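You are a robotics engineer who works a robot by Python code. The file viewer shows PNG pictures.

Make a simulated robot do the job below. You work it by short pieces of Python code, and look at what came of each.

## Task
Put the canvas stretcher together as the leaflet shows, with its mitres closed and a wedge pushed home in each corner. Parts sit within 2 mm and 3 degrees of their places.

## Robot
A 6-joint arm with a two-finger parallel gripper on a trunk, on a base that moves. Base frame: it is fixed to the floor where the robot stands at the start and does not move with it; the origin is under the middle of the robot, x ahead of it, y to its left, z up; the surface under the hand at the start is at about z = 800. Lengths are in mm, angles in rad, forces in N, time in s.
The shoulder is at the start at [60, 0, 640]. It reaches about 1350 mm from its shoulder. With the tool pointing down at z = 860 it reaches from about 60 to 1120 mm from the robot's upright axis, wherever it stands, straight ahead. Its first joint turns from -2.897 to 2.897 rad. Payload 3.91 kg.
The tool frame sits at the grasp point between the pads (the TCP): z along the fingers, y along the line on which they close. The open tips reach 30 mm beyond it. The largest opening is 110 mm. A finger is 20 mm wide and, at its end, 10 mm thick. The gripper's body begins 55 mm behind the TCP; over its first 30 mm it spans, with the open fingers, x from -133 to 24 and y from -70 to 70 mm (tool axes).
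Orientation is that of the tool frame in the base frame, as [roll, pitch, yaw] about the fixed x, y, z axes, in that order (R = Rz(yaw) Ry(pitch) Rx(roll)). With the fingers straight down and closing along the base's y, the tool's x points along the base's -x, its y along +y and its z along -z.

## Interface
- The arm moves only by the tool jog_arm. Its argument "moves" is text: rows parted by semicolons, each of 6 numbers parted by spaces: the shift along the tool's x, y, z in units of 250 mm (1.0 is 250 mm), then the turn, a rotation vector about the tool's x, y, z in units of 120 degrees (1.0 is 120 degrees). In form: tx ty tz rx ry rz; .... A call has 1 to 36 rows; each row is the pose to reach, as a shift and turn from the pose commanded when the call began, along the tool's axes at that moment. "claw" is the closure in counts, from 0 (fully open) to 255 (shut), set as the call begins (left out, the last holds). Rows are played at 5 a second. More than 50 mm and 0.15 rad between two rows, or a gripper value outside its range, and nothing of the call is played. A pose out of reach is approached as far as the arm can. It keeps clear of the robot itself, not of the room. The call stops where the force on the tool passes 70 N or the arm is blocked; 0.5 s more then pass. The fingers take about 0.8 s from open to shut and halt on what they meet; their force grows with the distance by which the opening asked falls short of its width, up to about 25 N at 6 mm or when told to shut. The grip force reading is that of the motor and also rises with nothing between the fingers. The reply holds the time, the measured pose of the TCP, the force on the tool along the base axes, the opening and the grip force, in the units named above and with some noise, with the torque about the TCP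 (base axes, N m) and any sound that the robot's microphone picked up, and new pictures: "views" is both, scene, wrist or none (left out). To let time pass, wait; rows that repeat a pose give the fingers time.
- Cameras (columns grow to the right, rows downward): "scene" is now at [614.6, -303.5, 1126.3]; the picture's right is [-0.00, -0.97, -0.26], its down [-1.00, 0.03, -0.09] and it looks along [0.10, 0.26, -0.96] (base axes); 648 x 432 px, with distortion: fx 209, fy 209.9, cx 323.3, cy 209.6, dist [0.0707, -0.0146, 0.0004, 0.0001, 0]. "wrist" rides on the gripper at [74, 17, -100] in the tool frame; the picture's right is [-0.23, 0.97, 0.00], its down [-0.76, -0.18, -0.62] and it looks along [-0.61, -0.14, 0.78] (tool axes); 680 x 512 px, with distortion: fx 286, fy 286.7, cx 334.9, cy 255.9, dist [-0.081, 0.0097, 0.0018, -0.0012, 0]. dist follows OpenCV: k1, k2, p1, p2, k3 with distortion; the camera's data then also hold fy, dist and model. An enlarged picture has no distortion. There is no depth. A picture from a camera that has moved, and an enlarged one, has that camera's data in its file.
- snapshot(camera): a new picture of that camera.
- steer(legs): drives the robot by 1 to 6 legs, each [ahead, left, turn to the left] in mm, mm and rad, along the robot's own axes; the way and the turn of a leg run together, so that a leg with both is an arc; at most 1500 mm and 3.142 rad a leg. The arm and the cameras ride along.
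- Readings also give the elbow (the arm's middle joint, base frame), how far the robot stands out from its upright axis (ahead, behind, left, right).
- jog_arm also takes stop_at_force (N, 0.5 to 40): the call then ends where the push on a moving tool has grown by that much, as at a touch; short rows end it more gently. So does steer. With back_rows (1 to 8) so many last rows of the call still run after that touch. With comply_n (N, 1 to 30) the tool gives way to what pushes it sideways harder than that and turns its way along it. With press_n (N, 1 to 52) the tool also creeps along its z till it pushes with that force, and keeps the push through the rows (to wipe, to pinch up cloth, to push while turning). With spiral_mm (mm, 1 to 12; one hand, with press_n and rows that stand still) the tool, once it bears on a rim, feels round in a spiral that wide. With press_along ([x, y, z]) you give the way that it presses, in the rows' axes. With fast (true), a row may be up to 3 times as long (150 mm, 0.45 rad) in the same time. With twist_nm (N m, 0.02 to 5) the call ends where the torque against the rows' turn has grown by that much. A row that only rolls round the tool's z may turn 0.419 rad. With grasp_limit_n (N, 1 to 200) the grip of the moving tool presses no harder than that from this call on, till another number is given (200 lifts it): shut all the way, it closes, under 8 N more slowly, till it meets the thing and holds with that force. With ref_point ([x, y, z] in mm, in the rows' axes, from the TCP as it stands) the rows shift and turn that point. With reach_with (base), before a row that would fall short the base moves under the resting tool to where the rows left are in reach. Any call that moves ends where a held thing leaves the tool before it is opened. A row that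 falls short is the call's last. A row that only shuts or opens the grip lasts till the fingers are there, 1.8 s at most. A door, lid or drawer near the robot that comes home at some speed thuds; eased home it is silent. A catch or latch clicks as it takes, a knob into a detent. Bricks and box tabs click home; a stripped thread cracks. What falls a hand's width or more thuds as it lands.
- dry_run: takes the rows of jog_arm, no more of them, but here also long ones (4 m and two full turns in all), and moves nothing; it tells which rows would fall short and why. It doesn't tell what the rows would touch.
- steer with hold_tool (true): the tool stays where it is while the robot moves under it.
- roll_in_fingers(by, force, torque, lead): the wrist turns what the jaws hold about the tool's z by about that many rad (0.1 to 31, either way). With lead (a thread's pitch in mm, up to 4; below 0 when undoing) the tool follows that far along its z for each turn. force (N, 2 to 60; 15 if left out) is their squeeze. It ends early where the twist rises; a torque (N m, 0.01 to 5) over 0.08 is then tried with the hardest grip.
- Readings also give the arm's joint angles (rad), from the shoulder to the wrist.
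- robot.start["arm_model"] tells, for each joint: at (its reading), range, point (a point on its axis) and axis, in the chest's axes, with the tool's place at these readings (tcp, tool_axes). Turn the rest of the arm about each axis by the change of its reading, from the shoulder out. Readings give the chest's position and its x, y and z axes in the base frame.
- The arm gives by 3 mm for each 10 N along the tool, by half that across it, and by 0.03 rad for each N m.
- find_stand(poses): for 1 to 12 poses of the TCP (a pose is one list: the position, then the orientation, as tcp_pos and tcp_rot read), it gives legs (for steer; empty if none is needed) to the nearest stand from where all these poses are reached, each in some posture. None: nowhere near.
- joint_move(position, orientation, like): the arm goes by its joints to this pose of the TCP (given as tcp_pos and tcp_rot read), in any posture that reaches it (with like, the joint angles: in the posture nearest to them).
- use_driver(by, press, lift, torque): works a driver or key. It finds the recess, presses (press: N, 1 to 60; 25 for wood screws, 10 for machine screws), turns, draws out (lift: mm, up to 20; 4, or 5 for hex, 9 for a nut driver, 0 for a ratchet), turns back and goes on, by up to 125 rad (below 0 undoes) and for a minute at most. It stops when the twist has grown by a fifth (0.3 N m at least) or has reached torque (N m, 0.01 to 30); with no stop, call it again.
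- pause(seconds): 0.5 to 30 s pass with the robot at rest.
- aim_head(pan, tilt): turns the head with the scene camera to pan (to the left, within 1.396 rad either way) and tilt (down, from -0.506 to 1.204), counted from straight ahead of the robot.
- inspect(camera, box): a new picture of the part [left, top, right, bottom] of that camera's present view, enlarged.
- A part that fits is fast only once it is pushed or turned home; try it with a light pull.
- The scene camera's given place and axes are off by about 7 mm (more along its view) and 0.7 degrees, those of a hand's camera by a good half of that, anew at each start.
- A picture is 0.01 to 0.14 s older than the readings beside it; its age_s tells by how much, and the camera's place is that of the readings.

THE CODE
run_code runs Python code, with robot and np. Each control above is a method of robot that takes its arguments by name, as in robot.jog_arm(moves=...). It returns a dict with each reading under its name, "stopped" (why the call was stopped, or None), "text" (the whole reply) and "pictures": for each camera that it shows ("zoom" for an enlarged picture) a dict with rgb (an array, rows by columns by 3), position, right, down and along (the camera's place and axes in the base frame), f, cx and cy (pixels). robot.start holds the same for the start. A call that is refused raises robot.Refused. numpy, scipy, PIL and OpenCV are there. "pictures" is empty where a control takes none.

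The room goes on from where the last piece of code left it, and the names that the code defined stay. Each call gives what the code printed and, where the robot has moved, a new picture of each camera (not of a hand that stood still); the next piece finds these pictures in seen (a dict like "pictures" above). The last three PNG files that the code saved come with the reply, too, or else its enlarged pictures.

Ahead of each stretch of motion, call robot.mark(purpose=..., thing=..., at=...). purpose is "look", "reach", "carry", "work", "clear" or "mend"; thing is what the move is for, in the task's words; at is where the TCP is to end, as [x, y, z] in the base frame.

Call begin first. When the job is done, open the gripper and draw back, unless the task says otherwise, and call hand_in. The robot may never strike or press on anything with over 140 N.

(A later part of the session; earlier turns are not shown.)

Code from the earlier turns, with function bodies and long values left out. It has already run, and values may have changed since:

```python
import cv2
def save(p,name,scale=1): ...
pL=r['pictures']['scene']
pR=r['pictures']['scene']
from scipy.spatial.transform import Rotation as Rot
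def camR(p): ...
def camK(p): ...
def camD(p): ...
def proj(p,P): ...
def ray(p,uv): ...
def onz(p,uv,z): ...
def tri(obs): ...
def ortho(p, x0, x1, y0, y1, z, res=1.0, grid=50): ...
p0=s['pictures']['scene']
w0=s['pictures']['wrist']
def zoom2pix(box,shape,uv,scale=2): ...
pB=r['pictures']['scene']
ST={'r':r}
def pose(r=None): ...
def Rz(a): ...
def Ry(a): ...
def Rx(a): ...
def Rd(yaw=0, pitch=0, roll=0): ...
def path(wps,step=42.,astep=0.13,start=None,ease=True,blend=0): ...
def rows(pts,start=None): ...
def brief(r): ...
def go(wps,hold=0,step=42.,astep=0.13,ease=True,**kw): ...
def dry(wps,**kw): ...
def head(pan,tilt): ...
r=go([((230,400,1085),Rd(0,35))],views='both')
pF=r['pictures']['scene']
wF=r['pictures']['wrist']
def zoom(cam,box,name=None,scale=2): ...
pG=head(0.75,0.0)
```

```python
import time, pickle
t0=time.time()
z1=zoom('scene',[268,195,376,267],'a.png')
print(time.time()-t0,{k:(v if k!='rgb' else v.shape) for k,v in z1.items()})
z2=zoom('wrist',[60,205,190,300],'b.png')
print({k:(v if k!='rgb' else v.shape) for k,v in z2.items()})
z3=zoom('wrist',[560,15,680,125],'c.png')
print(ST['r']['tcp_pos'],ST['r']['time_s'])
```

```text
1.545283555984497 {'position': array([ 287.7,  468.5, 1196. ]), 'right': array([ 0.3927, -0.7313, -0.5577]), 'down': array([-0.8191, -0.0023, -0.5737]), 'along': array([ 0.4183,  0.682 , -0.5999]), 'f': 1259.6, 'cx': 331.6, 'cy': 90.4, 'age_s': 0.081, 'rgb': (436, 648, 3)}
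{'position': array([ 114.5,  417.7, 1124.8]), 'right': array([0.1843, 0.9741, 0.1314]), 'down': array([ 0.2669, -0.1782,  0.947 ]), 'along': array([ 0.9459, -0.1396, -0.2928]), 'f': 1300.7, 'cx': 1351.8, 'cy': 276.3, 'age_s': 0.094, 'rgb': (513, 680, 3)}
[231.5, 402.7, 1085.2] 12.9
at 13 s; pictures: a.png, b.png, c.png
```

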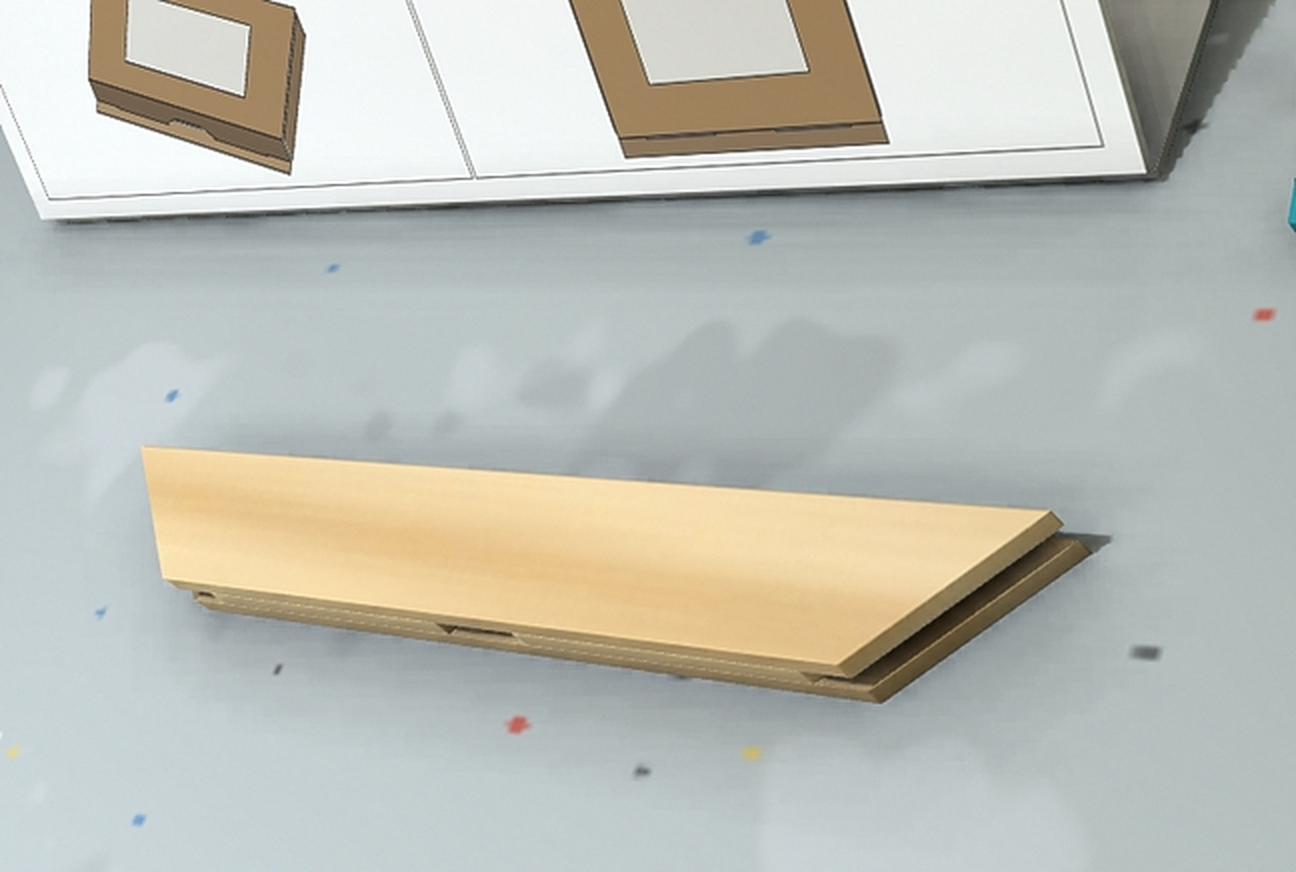

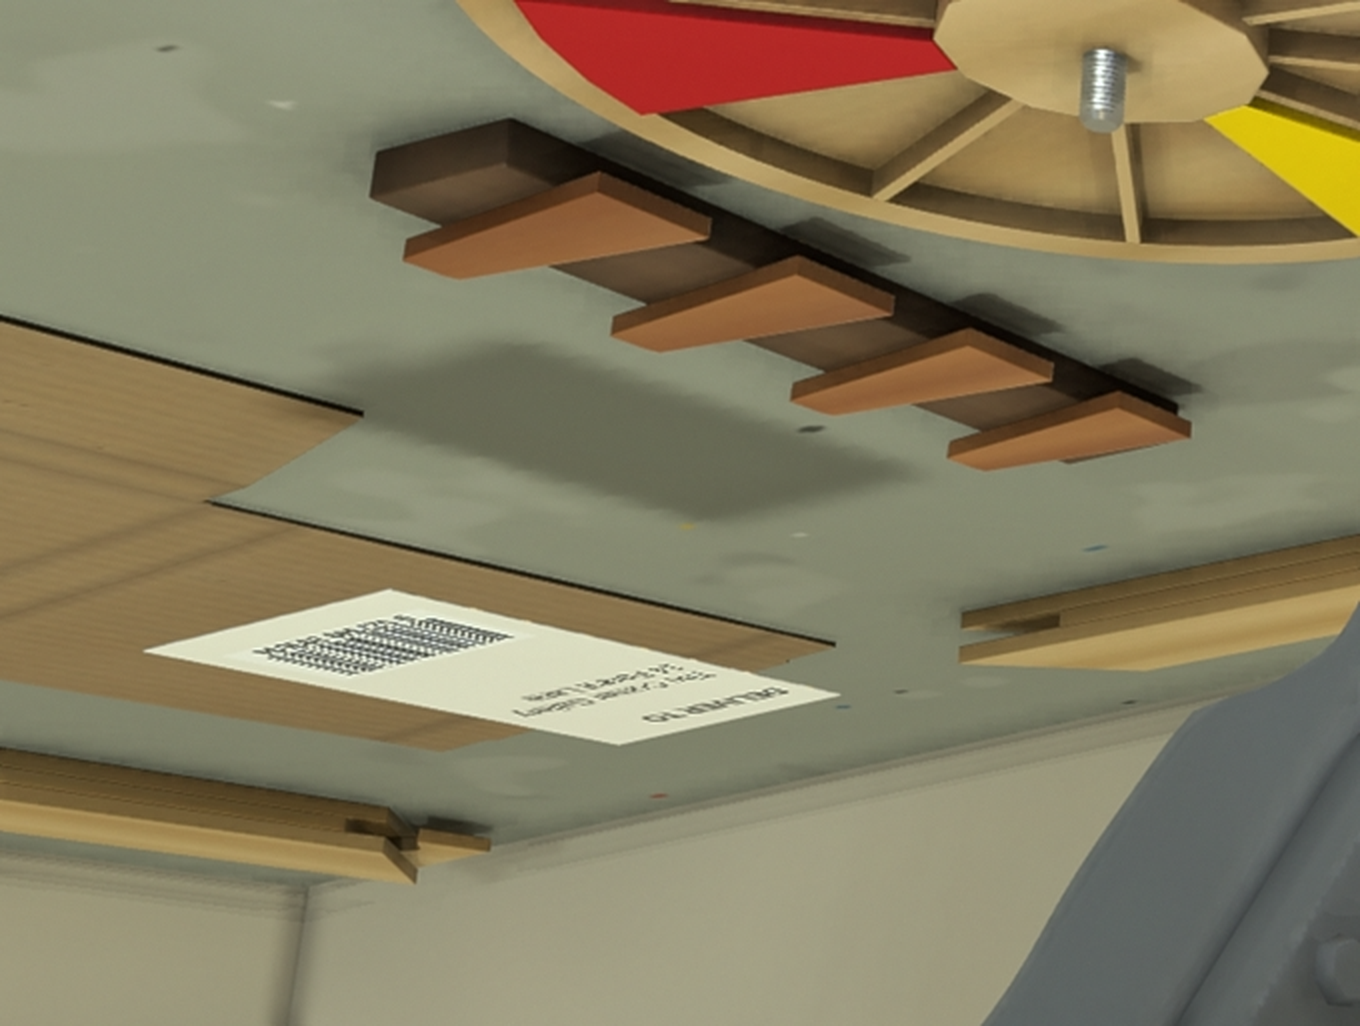

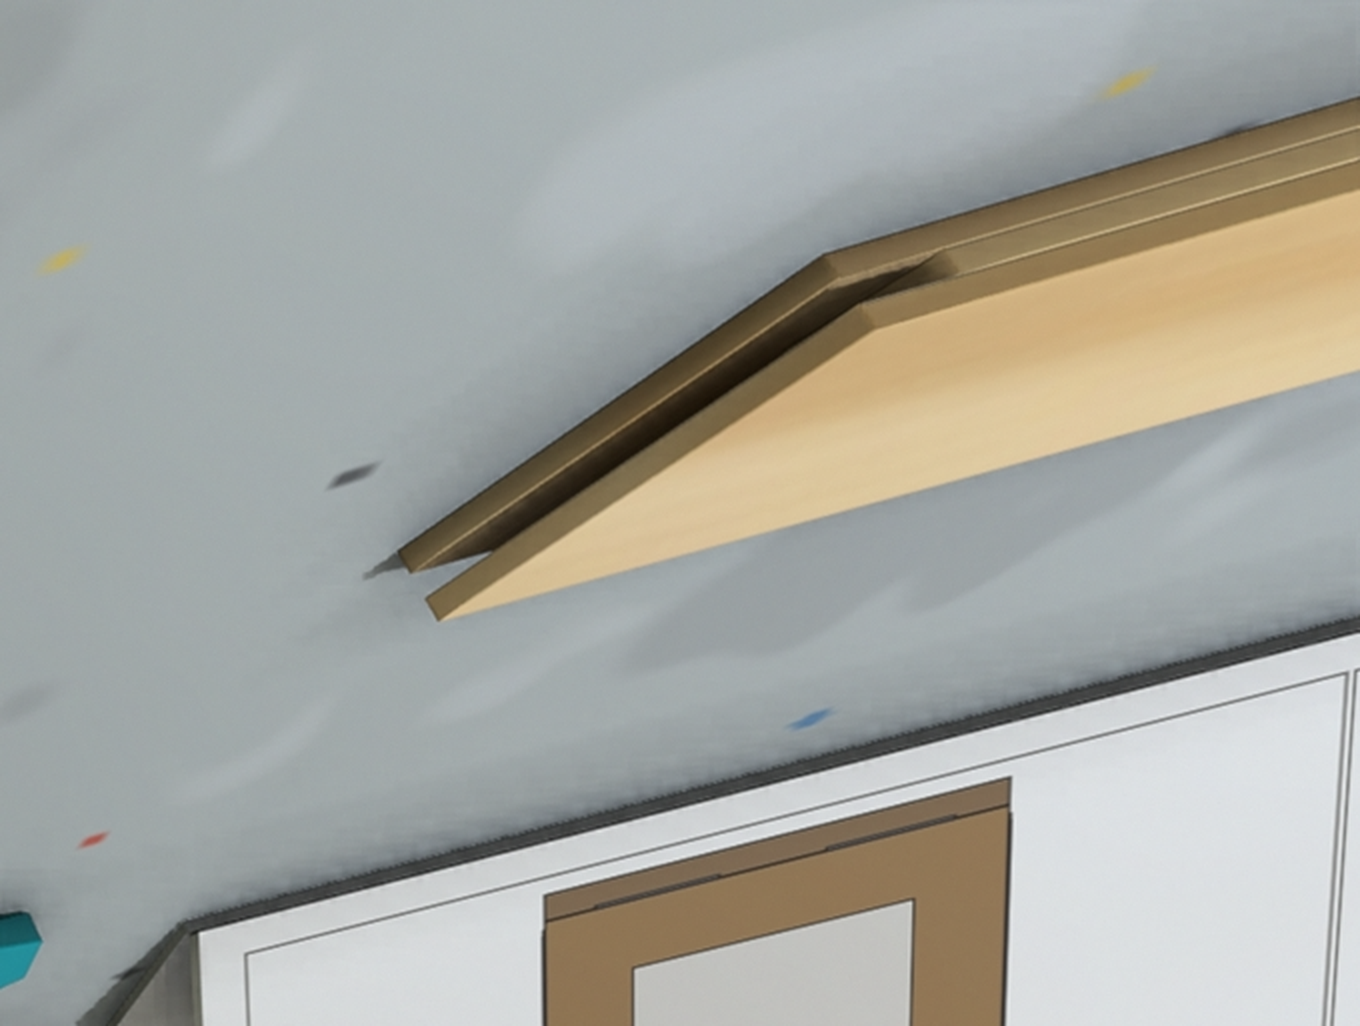

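```python
SZ={'scene':(648,432),'wrist':(680,512)}
VIEWS={}
def tiles(cam,box=None,zf=3.0):
    W,H=SZ[cam]; box=box or [0,0,W,H]
    box=[max(0,box[0]),max(0,box[1]),min(W,box[2]),min(H,box[3])]
    tw,th=W/zf,H/zf
    nx=max(1,int(np.ceil((box[2]-box[0]-6)/(tw-6)))); ny=max(1,int(np.ceil((box[3]-box[1]-6)/(th-6))))
    xs=np.linspace(box[0],box[2]-tw,nx) if nx>1 else [np.clip((box[0]+box[2]-tw)/2,0,W-tw)]
    ys=np.linspace(box[1],box[3]-th,ny) if ny>1 else [np.clip((box[1]+box[3]-th)/2,0,H-th)]
    out=[]
    for y in ys:
        for x in xs:
            z=robot.inspect(camera=cam,box=[int(round(x)),int(round(y)),int(round(x+tw)),int(round(y+th))])['pictures']['zoom']; z['cam']=cam; out.append(z)
    return out
def snap(cam):
    p=robot.snapshot(camera=cam)['pictures'][cam]; p['cam']=cam; return p
CAL={'scene':np.zeros(6),'wrist':np.zeros(6)}   # shift (mm, camera axes), turn (rad)
def cor(p,cal=None):
    c=(cal or CAL)[p['cam']]; R=camR(p); q=dict(p)
    q['position']=p['position']+R.T@c[:3]; R2=(R.T@Rot.from_rotvec(c[3:]).as_matrix()).T
    q['right'],q['down'],q['along']=R2; return q
def sample(ps,P,cal=None):
    # colours at 3-D points from the sharpest picture that holds them
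    out=np.zeros(P.shape[:-1]+(3,),np.uint8); best=np.full(P.shape[:-1],-1.)
    for p in ps:
        q=cor(p,cal); uv=proj(q,P.reshape(-1,3)).astype(np.float32).reshape(P.shape[:-1]+(2,)); H,W=p['rgb'].shape[:2]
        m=np.minimum(np.minimum(uv[...,0],W-1-uv[...,0]),np.minimum(uv[...,1],H-1-uv[...,1]))
        sc=np.where(m>1,round(p['f']/150)*1000+m,-2); k=sc>best
        if k.any():
            im=cv2.remap(p['rgb'],uv[...,0],uv[...,1],cv2.INTER_CUBIC); out[k]=im[k]; best[k]=sc[k]
    return out
def orth(ps,x0,x1,y0,y1,z,res=1.0,grid=50,cal=None):
    if isinstance(ps,dict): ps=[ps]
    xs=np.arange(x1,x0,-res); ys=np.arange(y1,y0,-res); X,Y=np.meshgrid(xs,ys,indexing='ij')
    im=sample(ps,np.stack([X,Y,np.full(X.shape,float(z))],-1),cal)
    if grid:
        ov=im.copy()
        for x in np.arange(np.ceil(x0/grid)*grid,x1,grid):
            r_=int(round((x1-x)/res)); cv2.line(ov,(0,r_),(im.shape[1],r_),(0,255,255),1)
            for I in (im,ov): cv2.putText(I,str(int(x)),(2,r_-2),0,0.4,(255,0,0),1)
        for y in np.arange(np.ceil(y0/grid)*grid,y1,grid):
            c_=int(round((y1-y)/res)); cv2.line(ov,(c_,0),(c_,im.shape[0]),(0,255,255),1)
            for I in (im,ov): cv2.putText(I,str(int(y)),(c_+2,12),0,0.4,(255,0,0),1)
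        im=cv2.addWeighted(im,0.75,ov,0.25,0)
    return im
for p in (p0,pL,pR,pB,pF,pG): p['cam']='scene'
for p in (w0,wF): p['cam']='wrist'
VIEWS.update(p0=[p0],pL=[pL],pR=[pR],pB=[pB],pF=[pF],w0=[w0])
t0=time.time()
VIEWS['G']=[pG]+tiles('scene',[210,70,648,400],4)
VIEWS['wG']=[snap('wrist')]+tiles('wrist',[0,0,680,330],4)
print(time.time()-t0,len(VIEWS['G']),len(VIEWS['wG']))
print({tuple(p['position']) for p in VIEWS['G']},{tuple(p['position']) for p in VIEWS['wG']})
save(orth(VIEWS['G'],280,620,300,1400,800,0.8,100),'a.png')
save(orth(VIEWS['wG'],280,620,-300,1000,800,0.9,100),'b.png')
```

```text
21.0764057636261 13 16
{(np.float64(287.7), np.float64(468.5), np.float64(1196.0))} {(np.float64(114.5), np.float64(417.7), np.float64(1124.8))}
at 13 s; pictures: a.png, b.png
```

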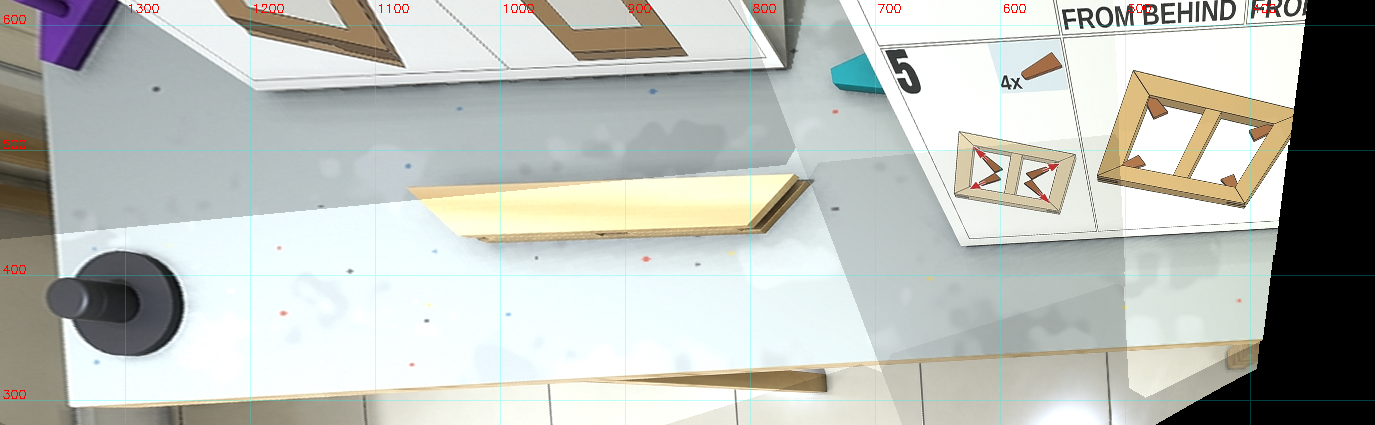

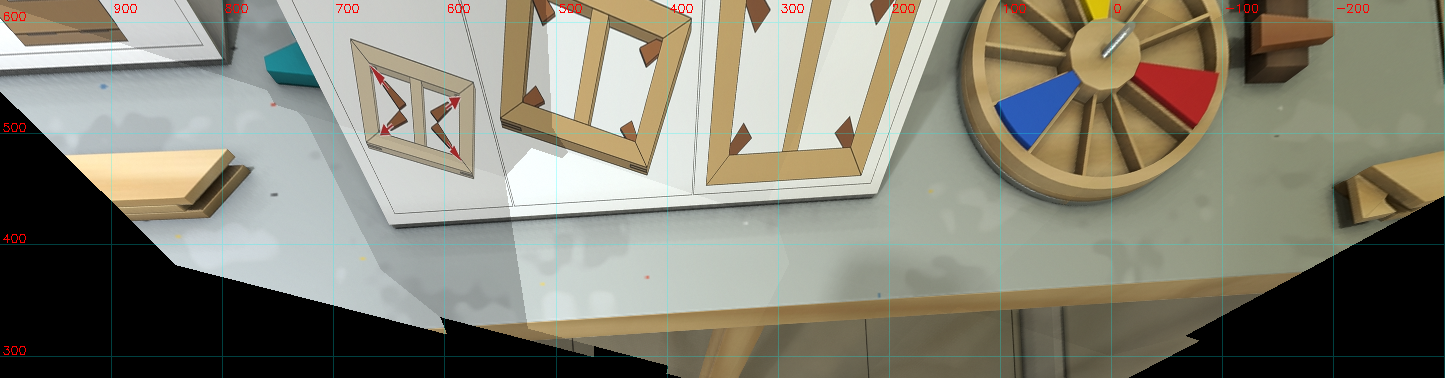

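```python
robot.mark(purpose='reach',thing='first long bar',at=[372,900,950])
head(0.0,0.3)
r=go([((372,900,950),Rd(3,25))],hold=1)
VIEWS['H']=[snap('scene')]+tiles('scene',None,3)
VIEWS['wH']=[snap('wrist')]+tiles('wrist',[0,0,680,340],3)
save(orth(VIEWS['H'],280,620,600,1300,800,0.5,50),'a.png')
save(orth(VIEWS['wH'],280,620,600,1300,800,0.5,50),'b.png')
print(r['text'])
```

```text
[0.002, 0.3] []
t 18.5 tcp [370.3, 900.7, 951.7] yaw/pitch/roll 2.96 24.98 -0.21 F [0.0, -0.3, 0.3] T [-0.01, 0.0, 0.0] open 110.0 grip 0.1 stopped None
    ["joints allow a turn about the tool's z of: [1.571, -4.189]"]
time_s: 18.5
tcp_pos: [370.3, 900.7, 951.7]
tcp_rot: [-3.138, 0.436, -3.09]
wrist_force: [0.0, -0.3, 0.3]
wrist_torque: [-0.01, 0.0, 0.0]
opening: 110.0
grip_force: 0.1
joint angles: [-1.325, 0.595, 0.0, 0.993, -0.421, 1.429, 1.307]
elbow: [150.4, 357.9, 1107.1]
joints allow a turn about the tool's z of: [1.571, -4.189]
robot x, y, heading: [0.4, 2.6, -0.002]
stands out: [448.0, 305.0, 971.0, 305.0]
chest position: [60.6, 3.5, 638.3]
chest axes: [[1.0, 0.0, -0.0021], [0.0, 1.0, -0.0046], [0.0021, 0.0046, 1.0]]
head pan, tilt: [0.002, 0.3]
at 19 s; pictures: scene, wrist, a.png, b.png
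```

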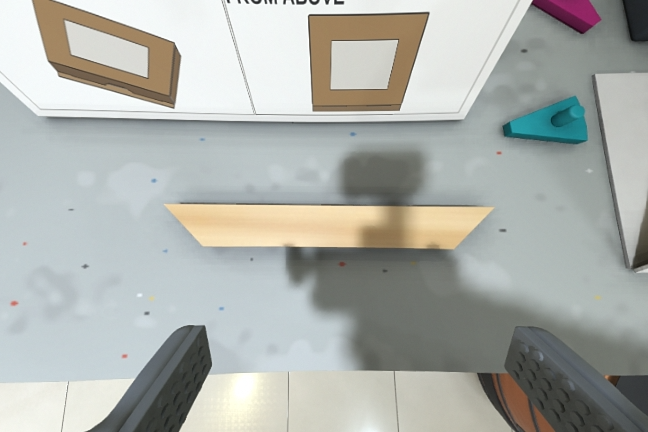

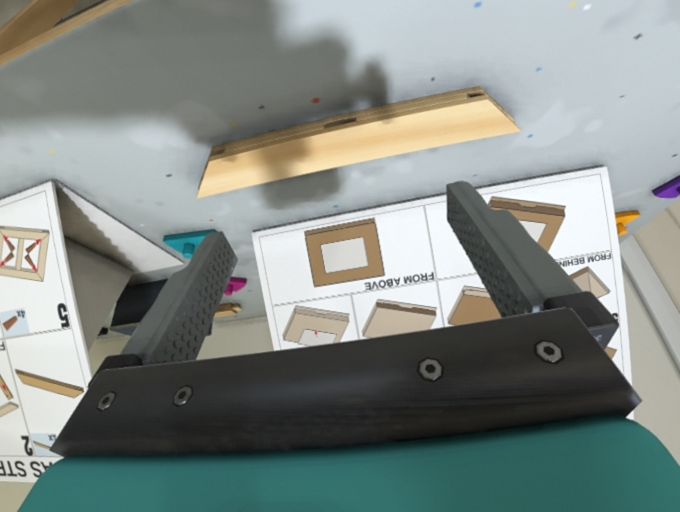

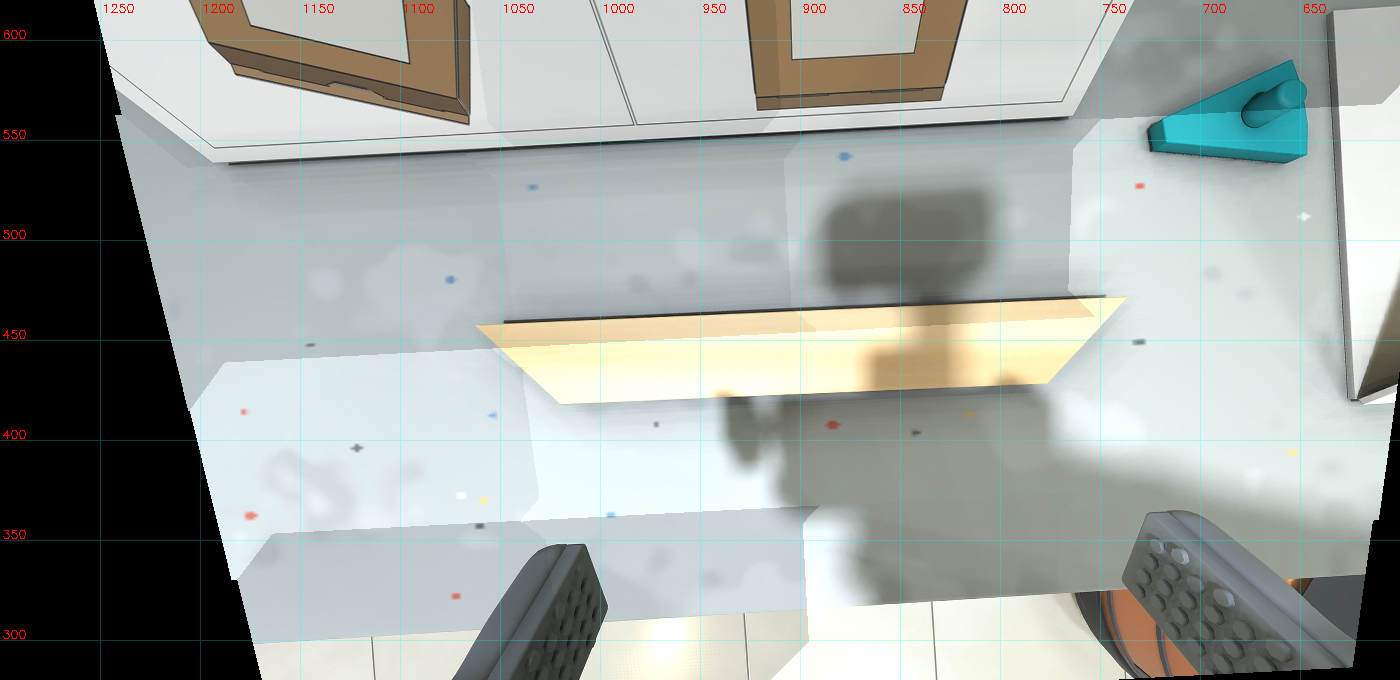

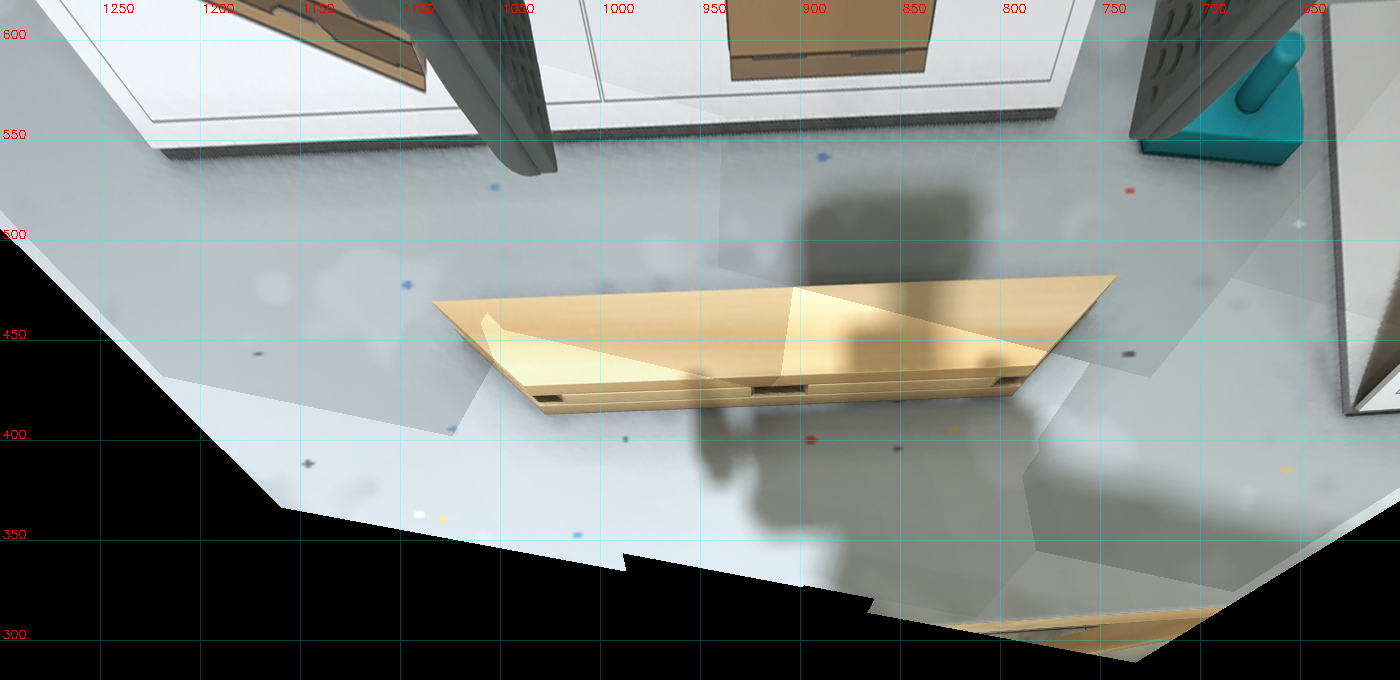

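```python
from scipy.optimize import least_squares
from scipy import ndimage as ndi
ZERO={'scene':np.zeros(6),'wrist':np.zeros(6)}
man={'b1':dict(H=(542,878),wH=(541.5,888.5),G=(547.2,877.6),wG=(542.6,907.3)),
'r1':dict(H=(527,730.5),wH=(525,735),G=(531.2,732),wG=(526.4,754.3)),
'k1':dict(H=(449,730.5),wH=(443,735.5),G=(452.8,732),wG=(445.4,753.4)),
'b2':dict(H=(526.5,1034),wH=(526.5,1053),G=(533.6,1032.8)),
'b3':dict(H=(480,1075),wH=(477.5,1096.5),G=(487.2,1073.6)),
'r2':dict(H=(407.5,883.5),wH=(400,894.5),G=(412.8,883.2)),
'k2':dict(H=(396,1121.5),wH=(388,1146),G=(403.2,1120)),
'b4':dict(H=(362.5,994.5),wH=(352.5,1011.5),G=(368.8,993.6)),
'y1':dict(H=(394,654),wH=(385,657),G=(397.6,655.2),wG=(387.8,673.3)),
'r3':dict(G=(380,408.8),wG=(370.7,417.7))}
def camdir(p,P):  # direction in the camera's own axes, from an (uncorrected or corrected) picture and a 3-D point
    d=camR(p)@(np.array(P,float)-p['position']); return d/np.linalg.norm(d)
OBS=[(k,v,camdir(VIEWS[v][0],(*xy,800)),1.5e-3) for k,d in man.items() for v,xy in d.items()]
ZT=800.
def BA(OBS,free_z=(),prior=True,verbose=True,viewnoise=(0.15,0.0005)):
    global ZT,LM
    names=sorted({o[0] for o in OBS}); vs=sorted({o[1] for o in OBS}); idx={n:i for i,n in enumerate(names)}; vi={v:i for i,v in enumerate(vs)}
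    X0=np.zeros((len(names),3))
    for n,v,d,s_ in OBS:
        q=cor(VIEWS[v][0]); w=camR(q).T@d; X0[idx[n]]=q['position']+w*(ZT-q['position'][2])/w[2]
    fz=np.array([n in free_z for n in names])
    for n in free_z:
        A=np.zeros((3,3)); b=np.zeros(3)
        for n2,v,d,s_ in OBS:
            if n2==n:
                q=cor(VIEWS[v][0]); w=camR(q).T@d; M=np.eye(3)-np.outer(w,w); A+=M; b+=M@q['position']
        X0[idx[n]]=np.linalg.solve(A,b)
    li=np.array([idx[o[0]] for o in OBS]); vv=np.array([vi[o[1]] for o in OBS]); D=np.array([o[2] for o in OBS]); S=np.array([o[3] for o in OBS])
    R0=np.array([camR(VIEWS[v][0]) for v in vs]); P0=np.array([VIEWS[v][0]['position'] for v in vs]); isw=np.array([VIEWS[v][0]['cam']=='wrist' for v in vs])
    nv=len(vs)
    def unpack(x):
        X=x[13+6*nv:].reshape(-1,3).copy(); X[~fz,2]=x[12]; return x[:6],x[6:12],x[12],x[13:13+6*nv].reshape(nv,6),X
    def res(x,raw=False):
        a,b,zt,E,X=unpack(x); C=np.where(isw[:,None],b,a)+E
        Pp=P0+np.einsum('vji,vj->vi',R0,C[:,:3]); Rr=np.einsum('vji,vjk->vik',Rot.from_rotvec(C[:,3:]).as_matrix(),R0)
        w=np.einsum('oij,oj->oi',Rr[vv],X[li]-Pp[vv]); L=np.linalg.norm(w,axis=1,keepdims=True); e=w/L-D
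        if raw: return np.linalg.norm(e*L,axis=1)
        return np.r_[(e/S[:,None]).ravel(),a/[6,6,10,.012,.012,.012],b/[4,4,6,.008,.008,.008],(E/np.repeat(viewnoise,3)).ravel(),(x[13+6*nv:].reshape(-1,3)[~fz,2]-800)*1e-3]
    x0=np.r_[CAL['scene'],CAL['wrist'],ZT,np.zeros(6*nv),X0.ravel()]
    so=least_squares(res,x0,loss='soft_l1',f_scale=2.0,x_scale='jac'); a,b,zt,E,X=unpack(so.x)
    CAL['scene']=a.copy(); CAL['wrist']=b.copy(); ZT=float(zt); LM={n:X[i] for n,i in idx.items()}
    e=res(so.x,True); cov=np.linalg.pinv(so.jac.T@so.jac); sd=np.sqrt(np.diag(cov))
    if verbose:
        print('scene',a[:3].round(2),np.degrees(a[3:]).round(3),'sd',sd[:3].round(2)); print('wrist',b[:3].round(2),np.degrees(b[3:]).round(3),'sd',sd[6:9].round(2)); print('table z %.2f +- %.2f'%(zt,sd[12]))
        for v in vs: print(' ',v,(vv==vi[v]).sum(),'rms mm %.2f max %.2f'%(np.sqrt((e[vv==vi[v]]**2).mean()),e[vv==vi[v]].max()),E[vi[v],:3].round(2),np.degrees(E[vi[v],3:]).round(3))
    return e
e=BA(OBS)
```

```text
scene [-7.63  3.49 -2.69] [-0.461 -0.354  0.143] sd [2.3  3.72 1.41]
wrist [-1.32 -1.45 10.65] [ 0.447 -0.231 -0.209] sd [1.67 2.79 3.25]
table z 800.96 +- 1.38
  G 10 rms mm 0.36 max 0.61 [ 0.   -0.02 -0.  ] [ 0.003 -0.002 -0.003]
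  H 9 rms mm 0.10 max 0.18 [-0.01  0.02  0.  ] [-0.004  0.002  0.003]
  wG 5 rms mm 0.21 max 0.35 [-0.   -0.02 -0.  ] [ 0.004 -0.002 -0.002]
  wH 9 rms mm 0.14 max 0.22 [0.   0.01 0.01] [-0.002  0.001  0.002]
at 19 s; pictures: none, as the robot has not moved
```

```python
def besttile(v,P,margin=10):
    best=None
    for p in VIEWS[v]:
        q=cor(p); uv=proj(q,[P])[0]; H,W=p['rgb'].shape[:2]; m=min(uv[0],W-uv[0],uv[1],H-uv[1])
        mm=m*np.linalg.norm(P-q['position'])/p['f']
        if mm>margin:
            sc=round(p['f']/150)*1000+m
            if best is None or sc>best[0]: best=(sc,p)
    return None if best is None else best[1]
def blob(v,xy,half=10,res=0.2,search=4.0):
    P=np.array([xy[0],xy[1],ZT]); p=besttile(v,P,6)
    if p is None: return None
    q=cor(p); dist=np.linalg.norm(P-q['position']); cosi=abs((P-q['position'])[2])/dist
    X=camR(q)@(P-q['position']); gsd=X[2]/p['f']/cosi**0.5
    if gsd>2.0: return None
    im=orth([p],xy[0]-half,xy[0]+half,xy[1]-half,xy[1]+half,ZT,res,0).astype(float); n=im.shape[0]; im=im[:n,:n]
    if (im.sum(2)==0).any(): return None
    im=cv2.GaussianBlur(im,(0,0),1.5); gy,gx=np.mgrid[:im.shape[0],:im.shape[1]]; rr=np.hypot(gy-n/2,gx-n/2)*res
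    ring=(rr>half*0.75); A=np.c_[np.ones(ring.sum()),gx[ring],gy[ring]]
    co=np.linalg.lstsq(A,im[ring],rcond=None)[0]; bg=co[0]+gx[...,None]*co[1]+gy[...,None]*co[2]
    d=np.linalg.norm(im-bg,axis=2); noise=np.sqrt((d[ring]**2).mean())
    dm=np.where(rr<search,d,0); pk=dm.max()
    if pk<22 or pk<4.5*noise: return None
    lab,_=ndi.label(d>pk*0.4); m=lab==lab[np.unravel_index(dm.argmax(),dm.shape)]
    if (m&ring).any() or m.sum()*res*res>60: return None
    w=(d-pk*0.4)*m; cy=(w*gy).sum()/w.sum(); cx=(w*gx).sum()/w.sum()
    Q=np.array([xy[0]+half-cy*res,xy[1]+half-cx*res,ZT])
    return Q,camdir(q,Q),max(0.35*gsd,0.1)/dist
def finddots(v,x0,x1,y0,y1,res=0.7):
    out=[]
    im=orth(VIEWS[v],x0,x1,y0,y1,ZT,res,0); bg=cv2.medianBlur(im,int(16/res)//2*2+1)
    d=cv2.GaussianBlur(np.linalg.norm(im.astype(float)-bg,axis=2),(0,0),1.0/res)
    pk=(d==ndi.maximum_filter(d,int(10/res)))&(d>14)
    b=bg.astype(int); grey=(b.max(2)-b.min(2)<32)&(b.min(2)>70)
    for r_,c_ in zip(*np.nonzero(pk&grey)):
        o=blob(v,(x1-r_*res,y1-c_*res))
        if o is not None: out.append(o[0][:2])
    return out
def ontable(xy):
    x,y=xy; f=x+0.054*y
    if not (378<f<935 and -760<y<1340): return False
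    if 190<y<640 and 400<x<640: return False
    if 760<y<1210 and x>535: return False
    return True
DOTS=[]
def adddots(v,*box):
    for xy in finddots(v,*box):
        if ontable(xy) and all(np.hypot(*(xy-d))>8 for d in DOTS): DOTS.append(xy)
adddots('H',290,560,600,1300); adddots('G',290,560,350,1350); adddots('wG',330,940,-500,600); adddots('p0',350,960,-560,450); adddots('pR',380,990,-760,-190)
print(len(DOTS))
def collect(views=None):
    O=[]
    for i,xy in enumerate(DOTS):
        o=[(f'd{i}',v,b[1],b[2]) for v in (views or VIEWS) for b in [blob(v,xy)] if b is not None]
        if len(o)>=2: O+=o
    return O
OBS=collect(); e=BA(OBS)
```

```text
47
scene [-10.22   8.44  -2.09] [-0.474 -0.394  0.314] sd [0.69 1.1  0.41]
wrist [ 0.85 -4.76  6.26] [ 0.514 -0.354 -0.12 ] sd [0.5  0.87 0.99]
table z 799.71 +- 0.44
  G 19 rms mm 0.15 max 0.35 [ 0.1  -0.12 -0.09] [ 0.014  0.    -0.019]
  H 18 rms mm 0.03 max 0.06 [-0.09  0.05  0.01] [-0.004  0.007  0.004]
  p0 3 rms mm 0.46 max 0.57 [-0.08  0.08  0.01] [-0.014 -0.015  0.015]
  pB 2 rms mm 0.73 max 0.87 [ 0.05  0.08 -0.  ] [-0.015  0.011  0.01 ]
  pF 1 rms mm 0.33 max 0.33 [ 0.02 -0.01 -0.01] [ 0.     0.005 -0.004]
  pL 2 rms mm 0.59 max 0.61 [-0.04 -0.06  0.05] [ 0.016 -0.017 -0.007]
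  pR 3 rms mm 0.19 max 0.25 [ 0.04 -0.02  0.01] [0.003 0.009 0.001]
  w0 2 rms mm 0.51 max 0.51 [0.05 0.09 0.07] [-0.031  0.014  0.001]
  wG 9 rms mm 0.13 max 0.24 [ 0.02 -0.09 -0.26] [ 0.046 -0.01  -0.005]
  wH 11 rms mm 0.04 max 0.09 [-0.06 -0.01  0.15] [-0.006 -0.004  0.004]
at 19 s; pictures: none, as the robot has not moved
```

```python
def crop(v,P,half=25,n=440,pts=(),lines=()):
    # a picture centred on the 3-D point P, half mm to each side, as the camera sees it; returns image and a pseudo-camera
    ps=VIEWS[v] if isinstance(v,str) else v
    q=cor(ps[0]); P=np.array(P,float); a=P-q['position']; L=np.linalg.norm(a); a/=L
    dn=camR(q)[1]*(1 if ps[0]['cam']=='scene' else -1); rt=np.cross(dn,a); rt/=np.linalg.norm(rt); dn=np.cross(a,rt)
    g=(np.arange(n)-n/2)*2*half/n; G=P+g[None,:,None]*rt+g[:,None,None]*dn
    im=sample(ps,G); cam=dict(position=q['position'],right=rt,down=dn,along=a,f=L*n/(2*half),cx=n/2,cy=n/2,src=v)
    im=draw(im,cam,pts,lines)
    return im,cam
def draw(im,cam,pts=(),lines=(),col=(255,0,0)):
    im=np.ascontiguousarray(im)
    for Q in pts:
        u=proj(cam,[Q])[0]; cv2.circle(im,(int(round(u[0]*16)),int(round(u[1]*16))),40,col,1,cv2.LINE_AA,4)
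    for A,B in lines:
        u=proj(cam,[A,B]); 
        if np.abs(u).max()<9000: cv2.line(im,tuple(int(round(c*16)) for c in u[0]),tuple(int(round(c*16)) for c in u[1]),col,1,cv2.LINE_AA,4)
    return im
POSE={'H':pose(),'wH':pose()}
Pt,Rt=pose()
ims=[];CC={}
for v in ('H','wH'):
    row=[]
    for sy in (1,-1):
        pts=[Pt+Rt@np.array([sx*10,sy*yy,30]) for sx in (1,-1) for yy in (55,65)]
        im,c=crop(v,Pt+Rt@np.array([0,sy*58,25]),22,600,pts); row.append(im); CC[v,sy]=c
    ims.append(np.hstack(row))
save(np.vstack(ims),'a.png')
```

```text
at 19 s; pictures: a.png
```

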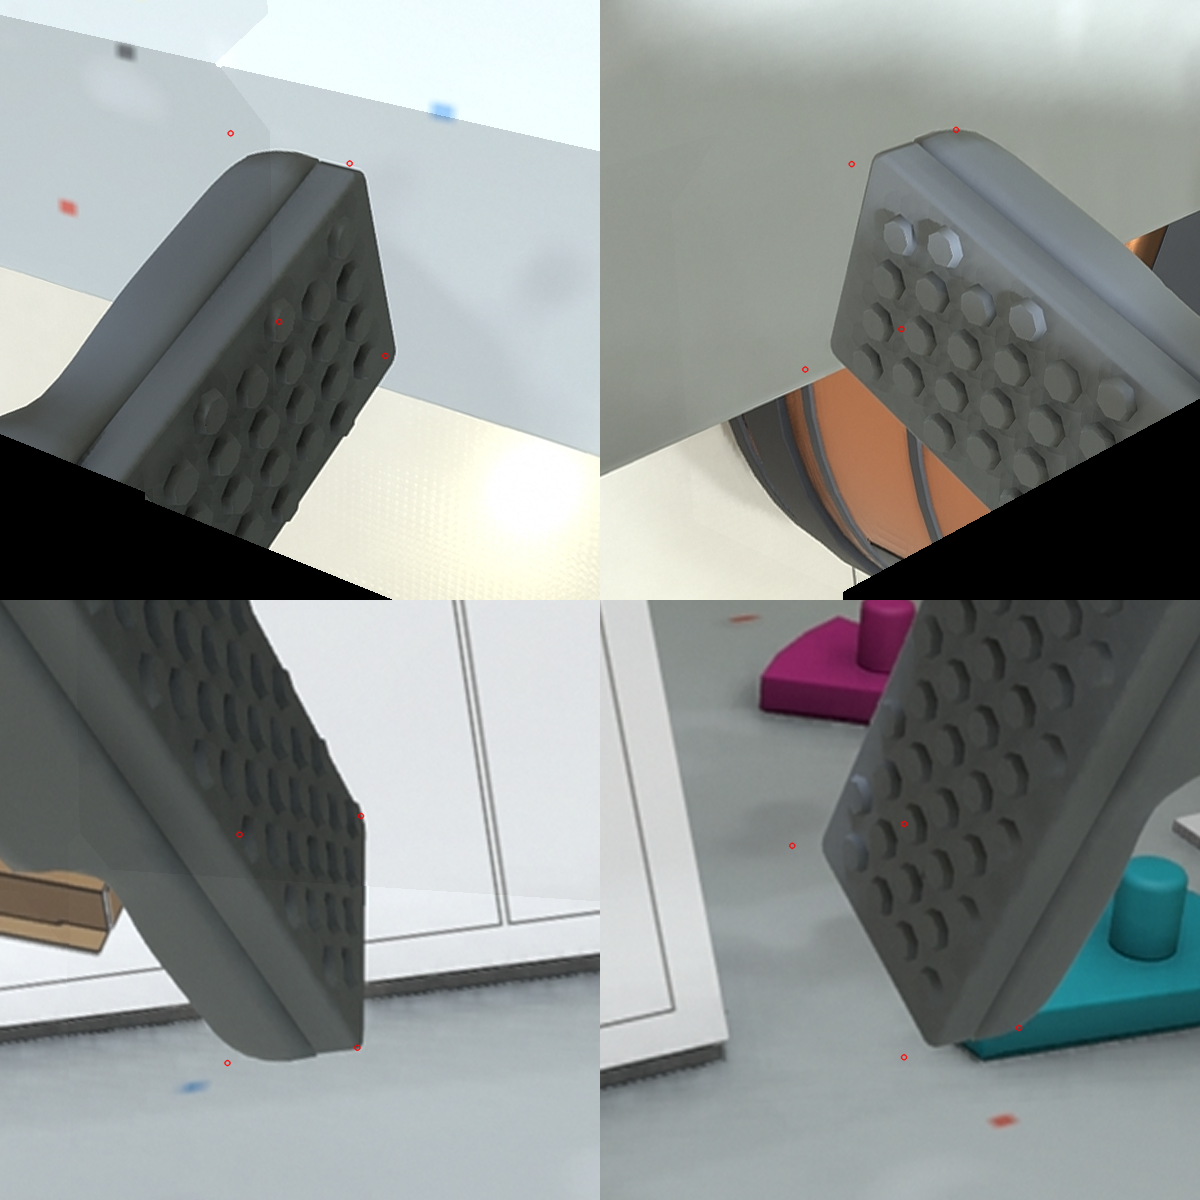

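```python
def pixdir(cam,uv,v):  # pixel in a crop -> direction in the real camera's own axes (with the calibration used for the crop)
    w=ray(cam,uv)[0]; return camR(cor(VIEWS[v][0]))@w
TOBS=[]
for v,sy,sx,uv in [('H',1,-1,(363,173)),('H',1,1,(395,356)),('H',-1,-1,(274,157)),('H',-1,1,(231,349)),('wH',1,-1,(364,220)),('wH',1,1,(362,447)),('wH',-1,-1,(222,249)),('wH',-1,1,(329,446))]:
    TOBS.append((v,sx,sy,pixdir(CC[v,sy],uv,v),2e-3))
def BA(OBS,verbose=True,viewnoise=(0.15,0.0005)):
    global ZT,LM,TIP,EV
    names=sorted({o[0] for o in OBS}); vs=sorted({o[1] for o in OBS}|{o[0] for o in TOBS}); idx={n:i for i,n in enumerate(names)}; vi={v:i for i,v in enumerate(vs)}
    X0=np.zeros((len(names),3))
    for n,v,d,s_ in OBS:
        q=cor(VIEWS[v][0]); w=camR(q).T@d; X0[idx[n]]=q['position']+w*(ZT-q['position'][2])/w[2]
    li=np.array([idx[o[0]] for o in OBS]); vv=np.array([vi[o[1]] for o in OBS]); D=np.array([o[2] for o in OBS]); S=np.array([o[3] for o in OBS])
    R0=np.array([camR(VIEWS[v][0]) for v in vs]); P0=np.array([VIEWS[v][0]['position'] for v in vs]); isw=np.array([VIEWS[v][0]['cam']=='wrist' for v in vs]); nv=len(vs)
    def unpack(x):
        X=x[16+6*nv:].reshape(-1,2); return x[:6],x[6:12],x[12],x[13:16],x[16:16+6*nv].reshape(nv,6),np.c_[X,np.full(len(X),x[12])]
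    def res(x,raw=False):
        a,b,zt,tp,E,X=unpack(x); C0=np.where(isw[:,None],b,a); C=C0+E
        def cams(C): return P0+np.einsum('vji,vj->vi',R0,C[:,:3]), np.einsum('vji,vjk->vik',Rot.from_rotvec(C[:,3:]).as_matrix(),R0)
        Pp,Rr=cams(C); Pq,Rq=cams(C0)
        w=np.einsum('oij,oj->oi',Rr[vv],X[li]-Pp[vv]); L=np.linalg.norm(w,axis=1,keepdims=True); e=w/L-D
        et=[]
        for v,sx,sy,d,s_ in TOBS:
            Pt,Rt=POSE[v]; w_=Rq[vi[v]]@(Pt+Rt@(tp*[sx,sy,1])-Pq[vi[v]]); et.append((w_/np.linalg.norm(w_)-d)/s_)
        if raw: return np.linalg.norm(e*L,axis=1),np.linalg.norm(et,axis=1)
        return np.r_[(e/S[:,None]).ravel(),np.ravel(et),(tp-[9.7,55.5,29.7])/[.5,.6,.3],a/[6,6,10,.012,.012,.012],b/[4,4,6,.008,.008,.008],(E/np.repeat(viewnoise,3)).ravel()]
    x0=np.r_[CAL['scene'],CAL['wrist'],ZT,9.7,55.5,29.7,np.zeros(6*nv),X0[:,:2].ravel()]
    so=least_squares(res,x0,loss='soft_l1',f_scale=2.0,x_scale='jac'); a,b,zt,TIP,E,X=unpack(so.x)
    CAL['scene']=a.copy(); CAL['wrist']=b.copy(); ZT=float(zt); LM={n:X[i] for n,i in idx.items()}; EV={v:E[vi[v]] for v in vs}
    for n in LM:
        if n[0]=='d': DOTS[int(n[1:])]=LM[n][:2].copy()
    e,et=res(so.x,True); cov=np.linalg.pinv(so.jac.T@so.jac); sd=np.sqrt(np.diag(cov))
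    if verbose:
        print('scene',a[:3].round(2),np.degrees(a[3:]).round(3),'sd',sd[:3].round(2)); print('wrist',b[:3].round(2),np.degrees(b[3:]).round(3),'sd',sd[6:9].round(2)); print('table z %.2f +- %.2f'%(zt,sd[12]),'tip',TIP.round(2),et.round(1))
        for v in vs:
            k=vv==vi[v]
            if k.any(): print(' ',v,k.sum(),'rms mm %.2f max %.2f'%(np.sqrt((e[k]**2).mean()),e[k].max()),E[vi[v],:3].round(2),np.degrees(E[vi[v],3:]).round(3))
    return e
e=BA(OBS,False); OBS=collect(); e=BA(OBS)
# corners of the long bar
ims=[];CC={}
guess={'oR':(471,751,818),'iR':(431,789,818),'iL':(421,1009,818),'oL':(459,1050,818)}
for v in ('H','wH'):
    row=[]
    for k,g in guess.items():
        im,c=crop(v,g,20,380); row.append(im); CC[v,k]=c
    ims.append(np.hstack(row))
save(np.vstack(ims),'a.png')
```

```text
scene [-12.01   8.63  -1.78] [-0.451 -0.308  0.363] sd [0.15 0.22 0.27]
wrist [ 2.36 -4.87  6.35] [ 0.534 -0.43  -0.099] sd [0.19 0.29 0.34]
table z 799.68 +- 0.28 tip [ 9.5  55.71 30.11] [1.  0.7 1.1 1.  1.  1.2 0.9 0.9]
  G 19 rms mm 0.10 max 0.18 [ 0.09 -0.1   0.1 ] [ 0.01   0.001 -0.034]
  H 18 rms mm 0.03 max 0.06 [ 0.04 -0.02 -0.13] [-0.    -0.004  0.003]
  p0 6 rms mm 1.27 max 3.02 [-0.07 -0.01  0.01] [ 0.004 -0.015  0.007]
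  pB 4 rms mm 0.39 max 0.55 [0.07 0.07 0.  ] [-0.014  0.016  0.007]
  pF 1 rms mm 1.66 max 1.66 [ 0.03 -0.04  0.05] [0.017 0.017 0.003]
  pL 2 rms mm 0.78 max 0.78 [-0.09  0.02  0.06] [-0.001 -0.03   0.01 ]
  pR 4 rms mm 0.51 max 0.87 [0.05 0.06 0.03] [-0.012  0.015 -0.01 ]
  w0 4 rms mm 0.39 max 0.42 [0.05 0.15 0.12] [-0.061  0.005  0.012]
  wG 8 rms mm 0.15 max 0.28 [-0.06 -0.07 -0.88] [ 0.083  0.    -0.006]
  wH 11 rms mm 0.04 max 0.07 [ 0.01 -0.12  0.1 ] [ 0.001 -0.009 -0.006]
at 19 s; pictures: a.png
```

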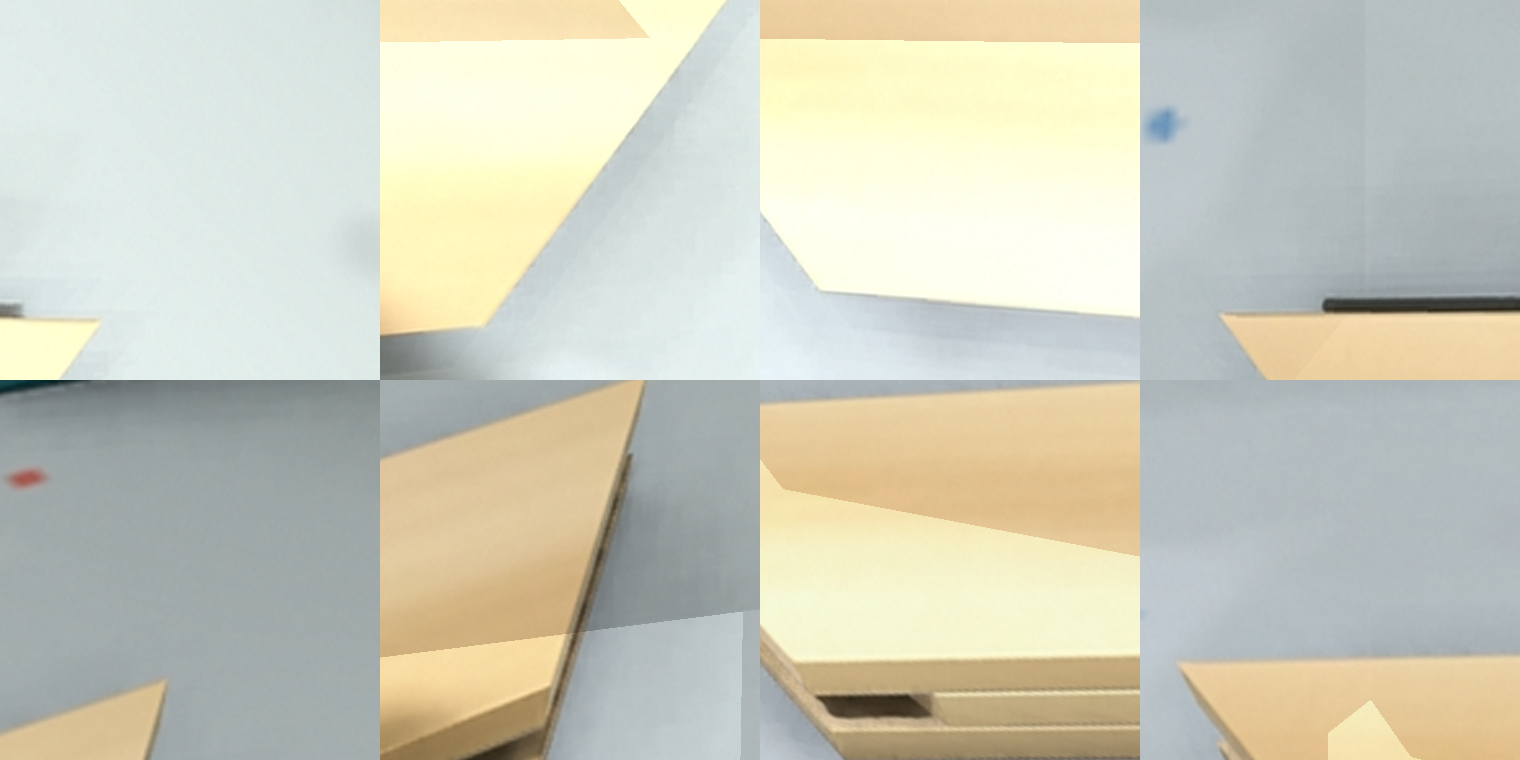

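```python
C={}
for k,a,b in [('oR',(101,320),(166,300)),('iR',(103,326),(171,307)),('iL',(59,290),(35,283)),('oL',(80,314),(38,283))]:
    C[k],er=tri([(CC['H',k],a),(CC['wH',k],b)]); print(k,C[k].round(2),np.round(er,2))
print('outer',np.linalg.norm(C['oR']-C['oL']),'inner',np.linalg.norm(C['iR']-C['iL']),'width',np.linalg.norm((C['oR']+C['oL']-C['iR']-C['iL'])/2))
d=C['oL']-C['oR']; print('angle',np.degrees(np.arctan2(-d[0],d[1])))
ims=[]
guess={'sR':(552,778,804),'sL':(532,1196,804),'mort':((C['iR']+C['iL'])/2-[0,0,9]),'slot':C['iL']-[0,5,9]}
for v in ('H','wH'):
    row=[]
    for k,g in guess.items():
        im,c=crop(v,g,20,380); row.append(im); CC[v,k]=c
    ims.append(np.hstack(row))
save(np.vstack(ims),'a.png')
save(orth(VIEWS['H'],280,600,700,1250,ZT,0.4,20),'b.png')
```

```text
oR [456.61 763.2  817.53] [0.01 0.01]
iR [417.11 799.73 817.59] [0.13 0.13]
iL [ 408.78 1023.64  817.55] [0.14 0.14]
oL [ 445.44 1062.92  817.67] [0.1 0.1]
outer 299.92872665570246 inner 224.0665392607219 width 38.10366405333493
angle 2.1328167922214907
at 19 s; pictures: a.png, b.png
```

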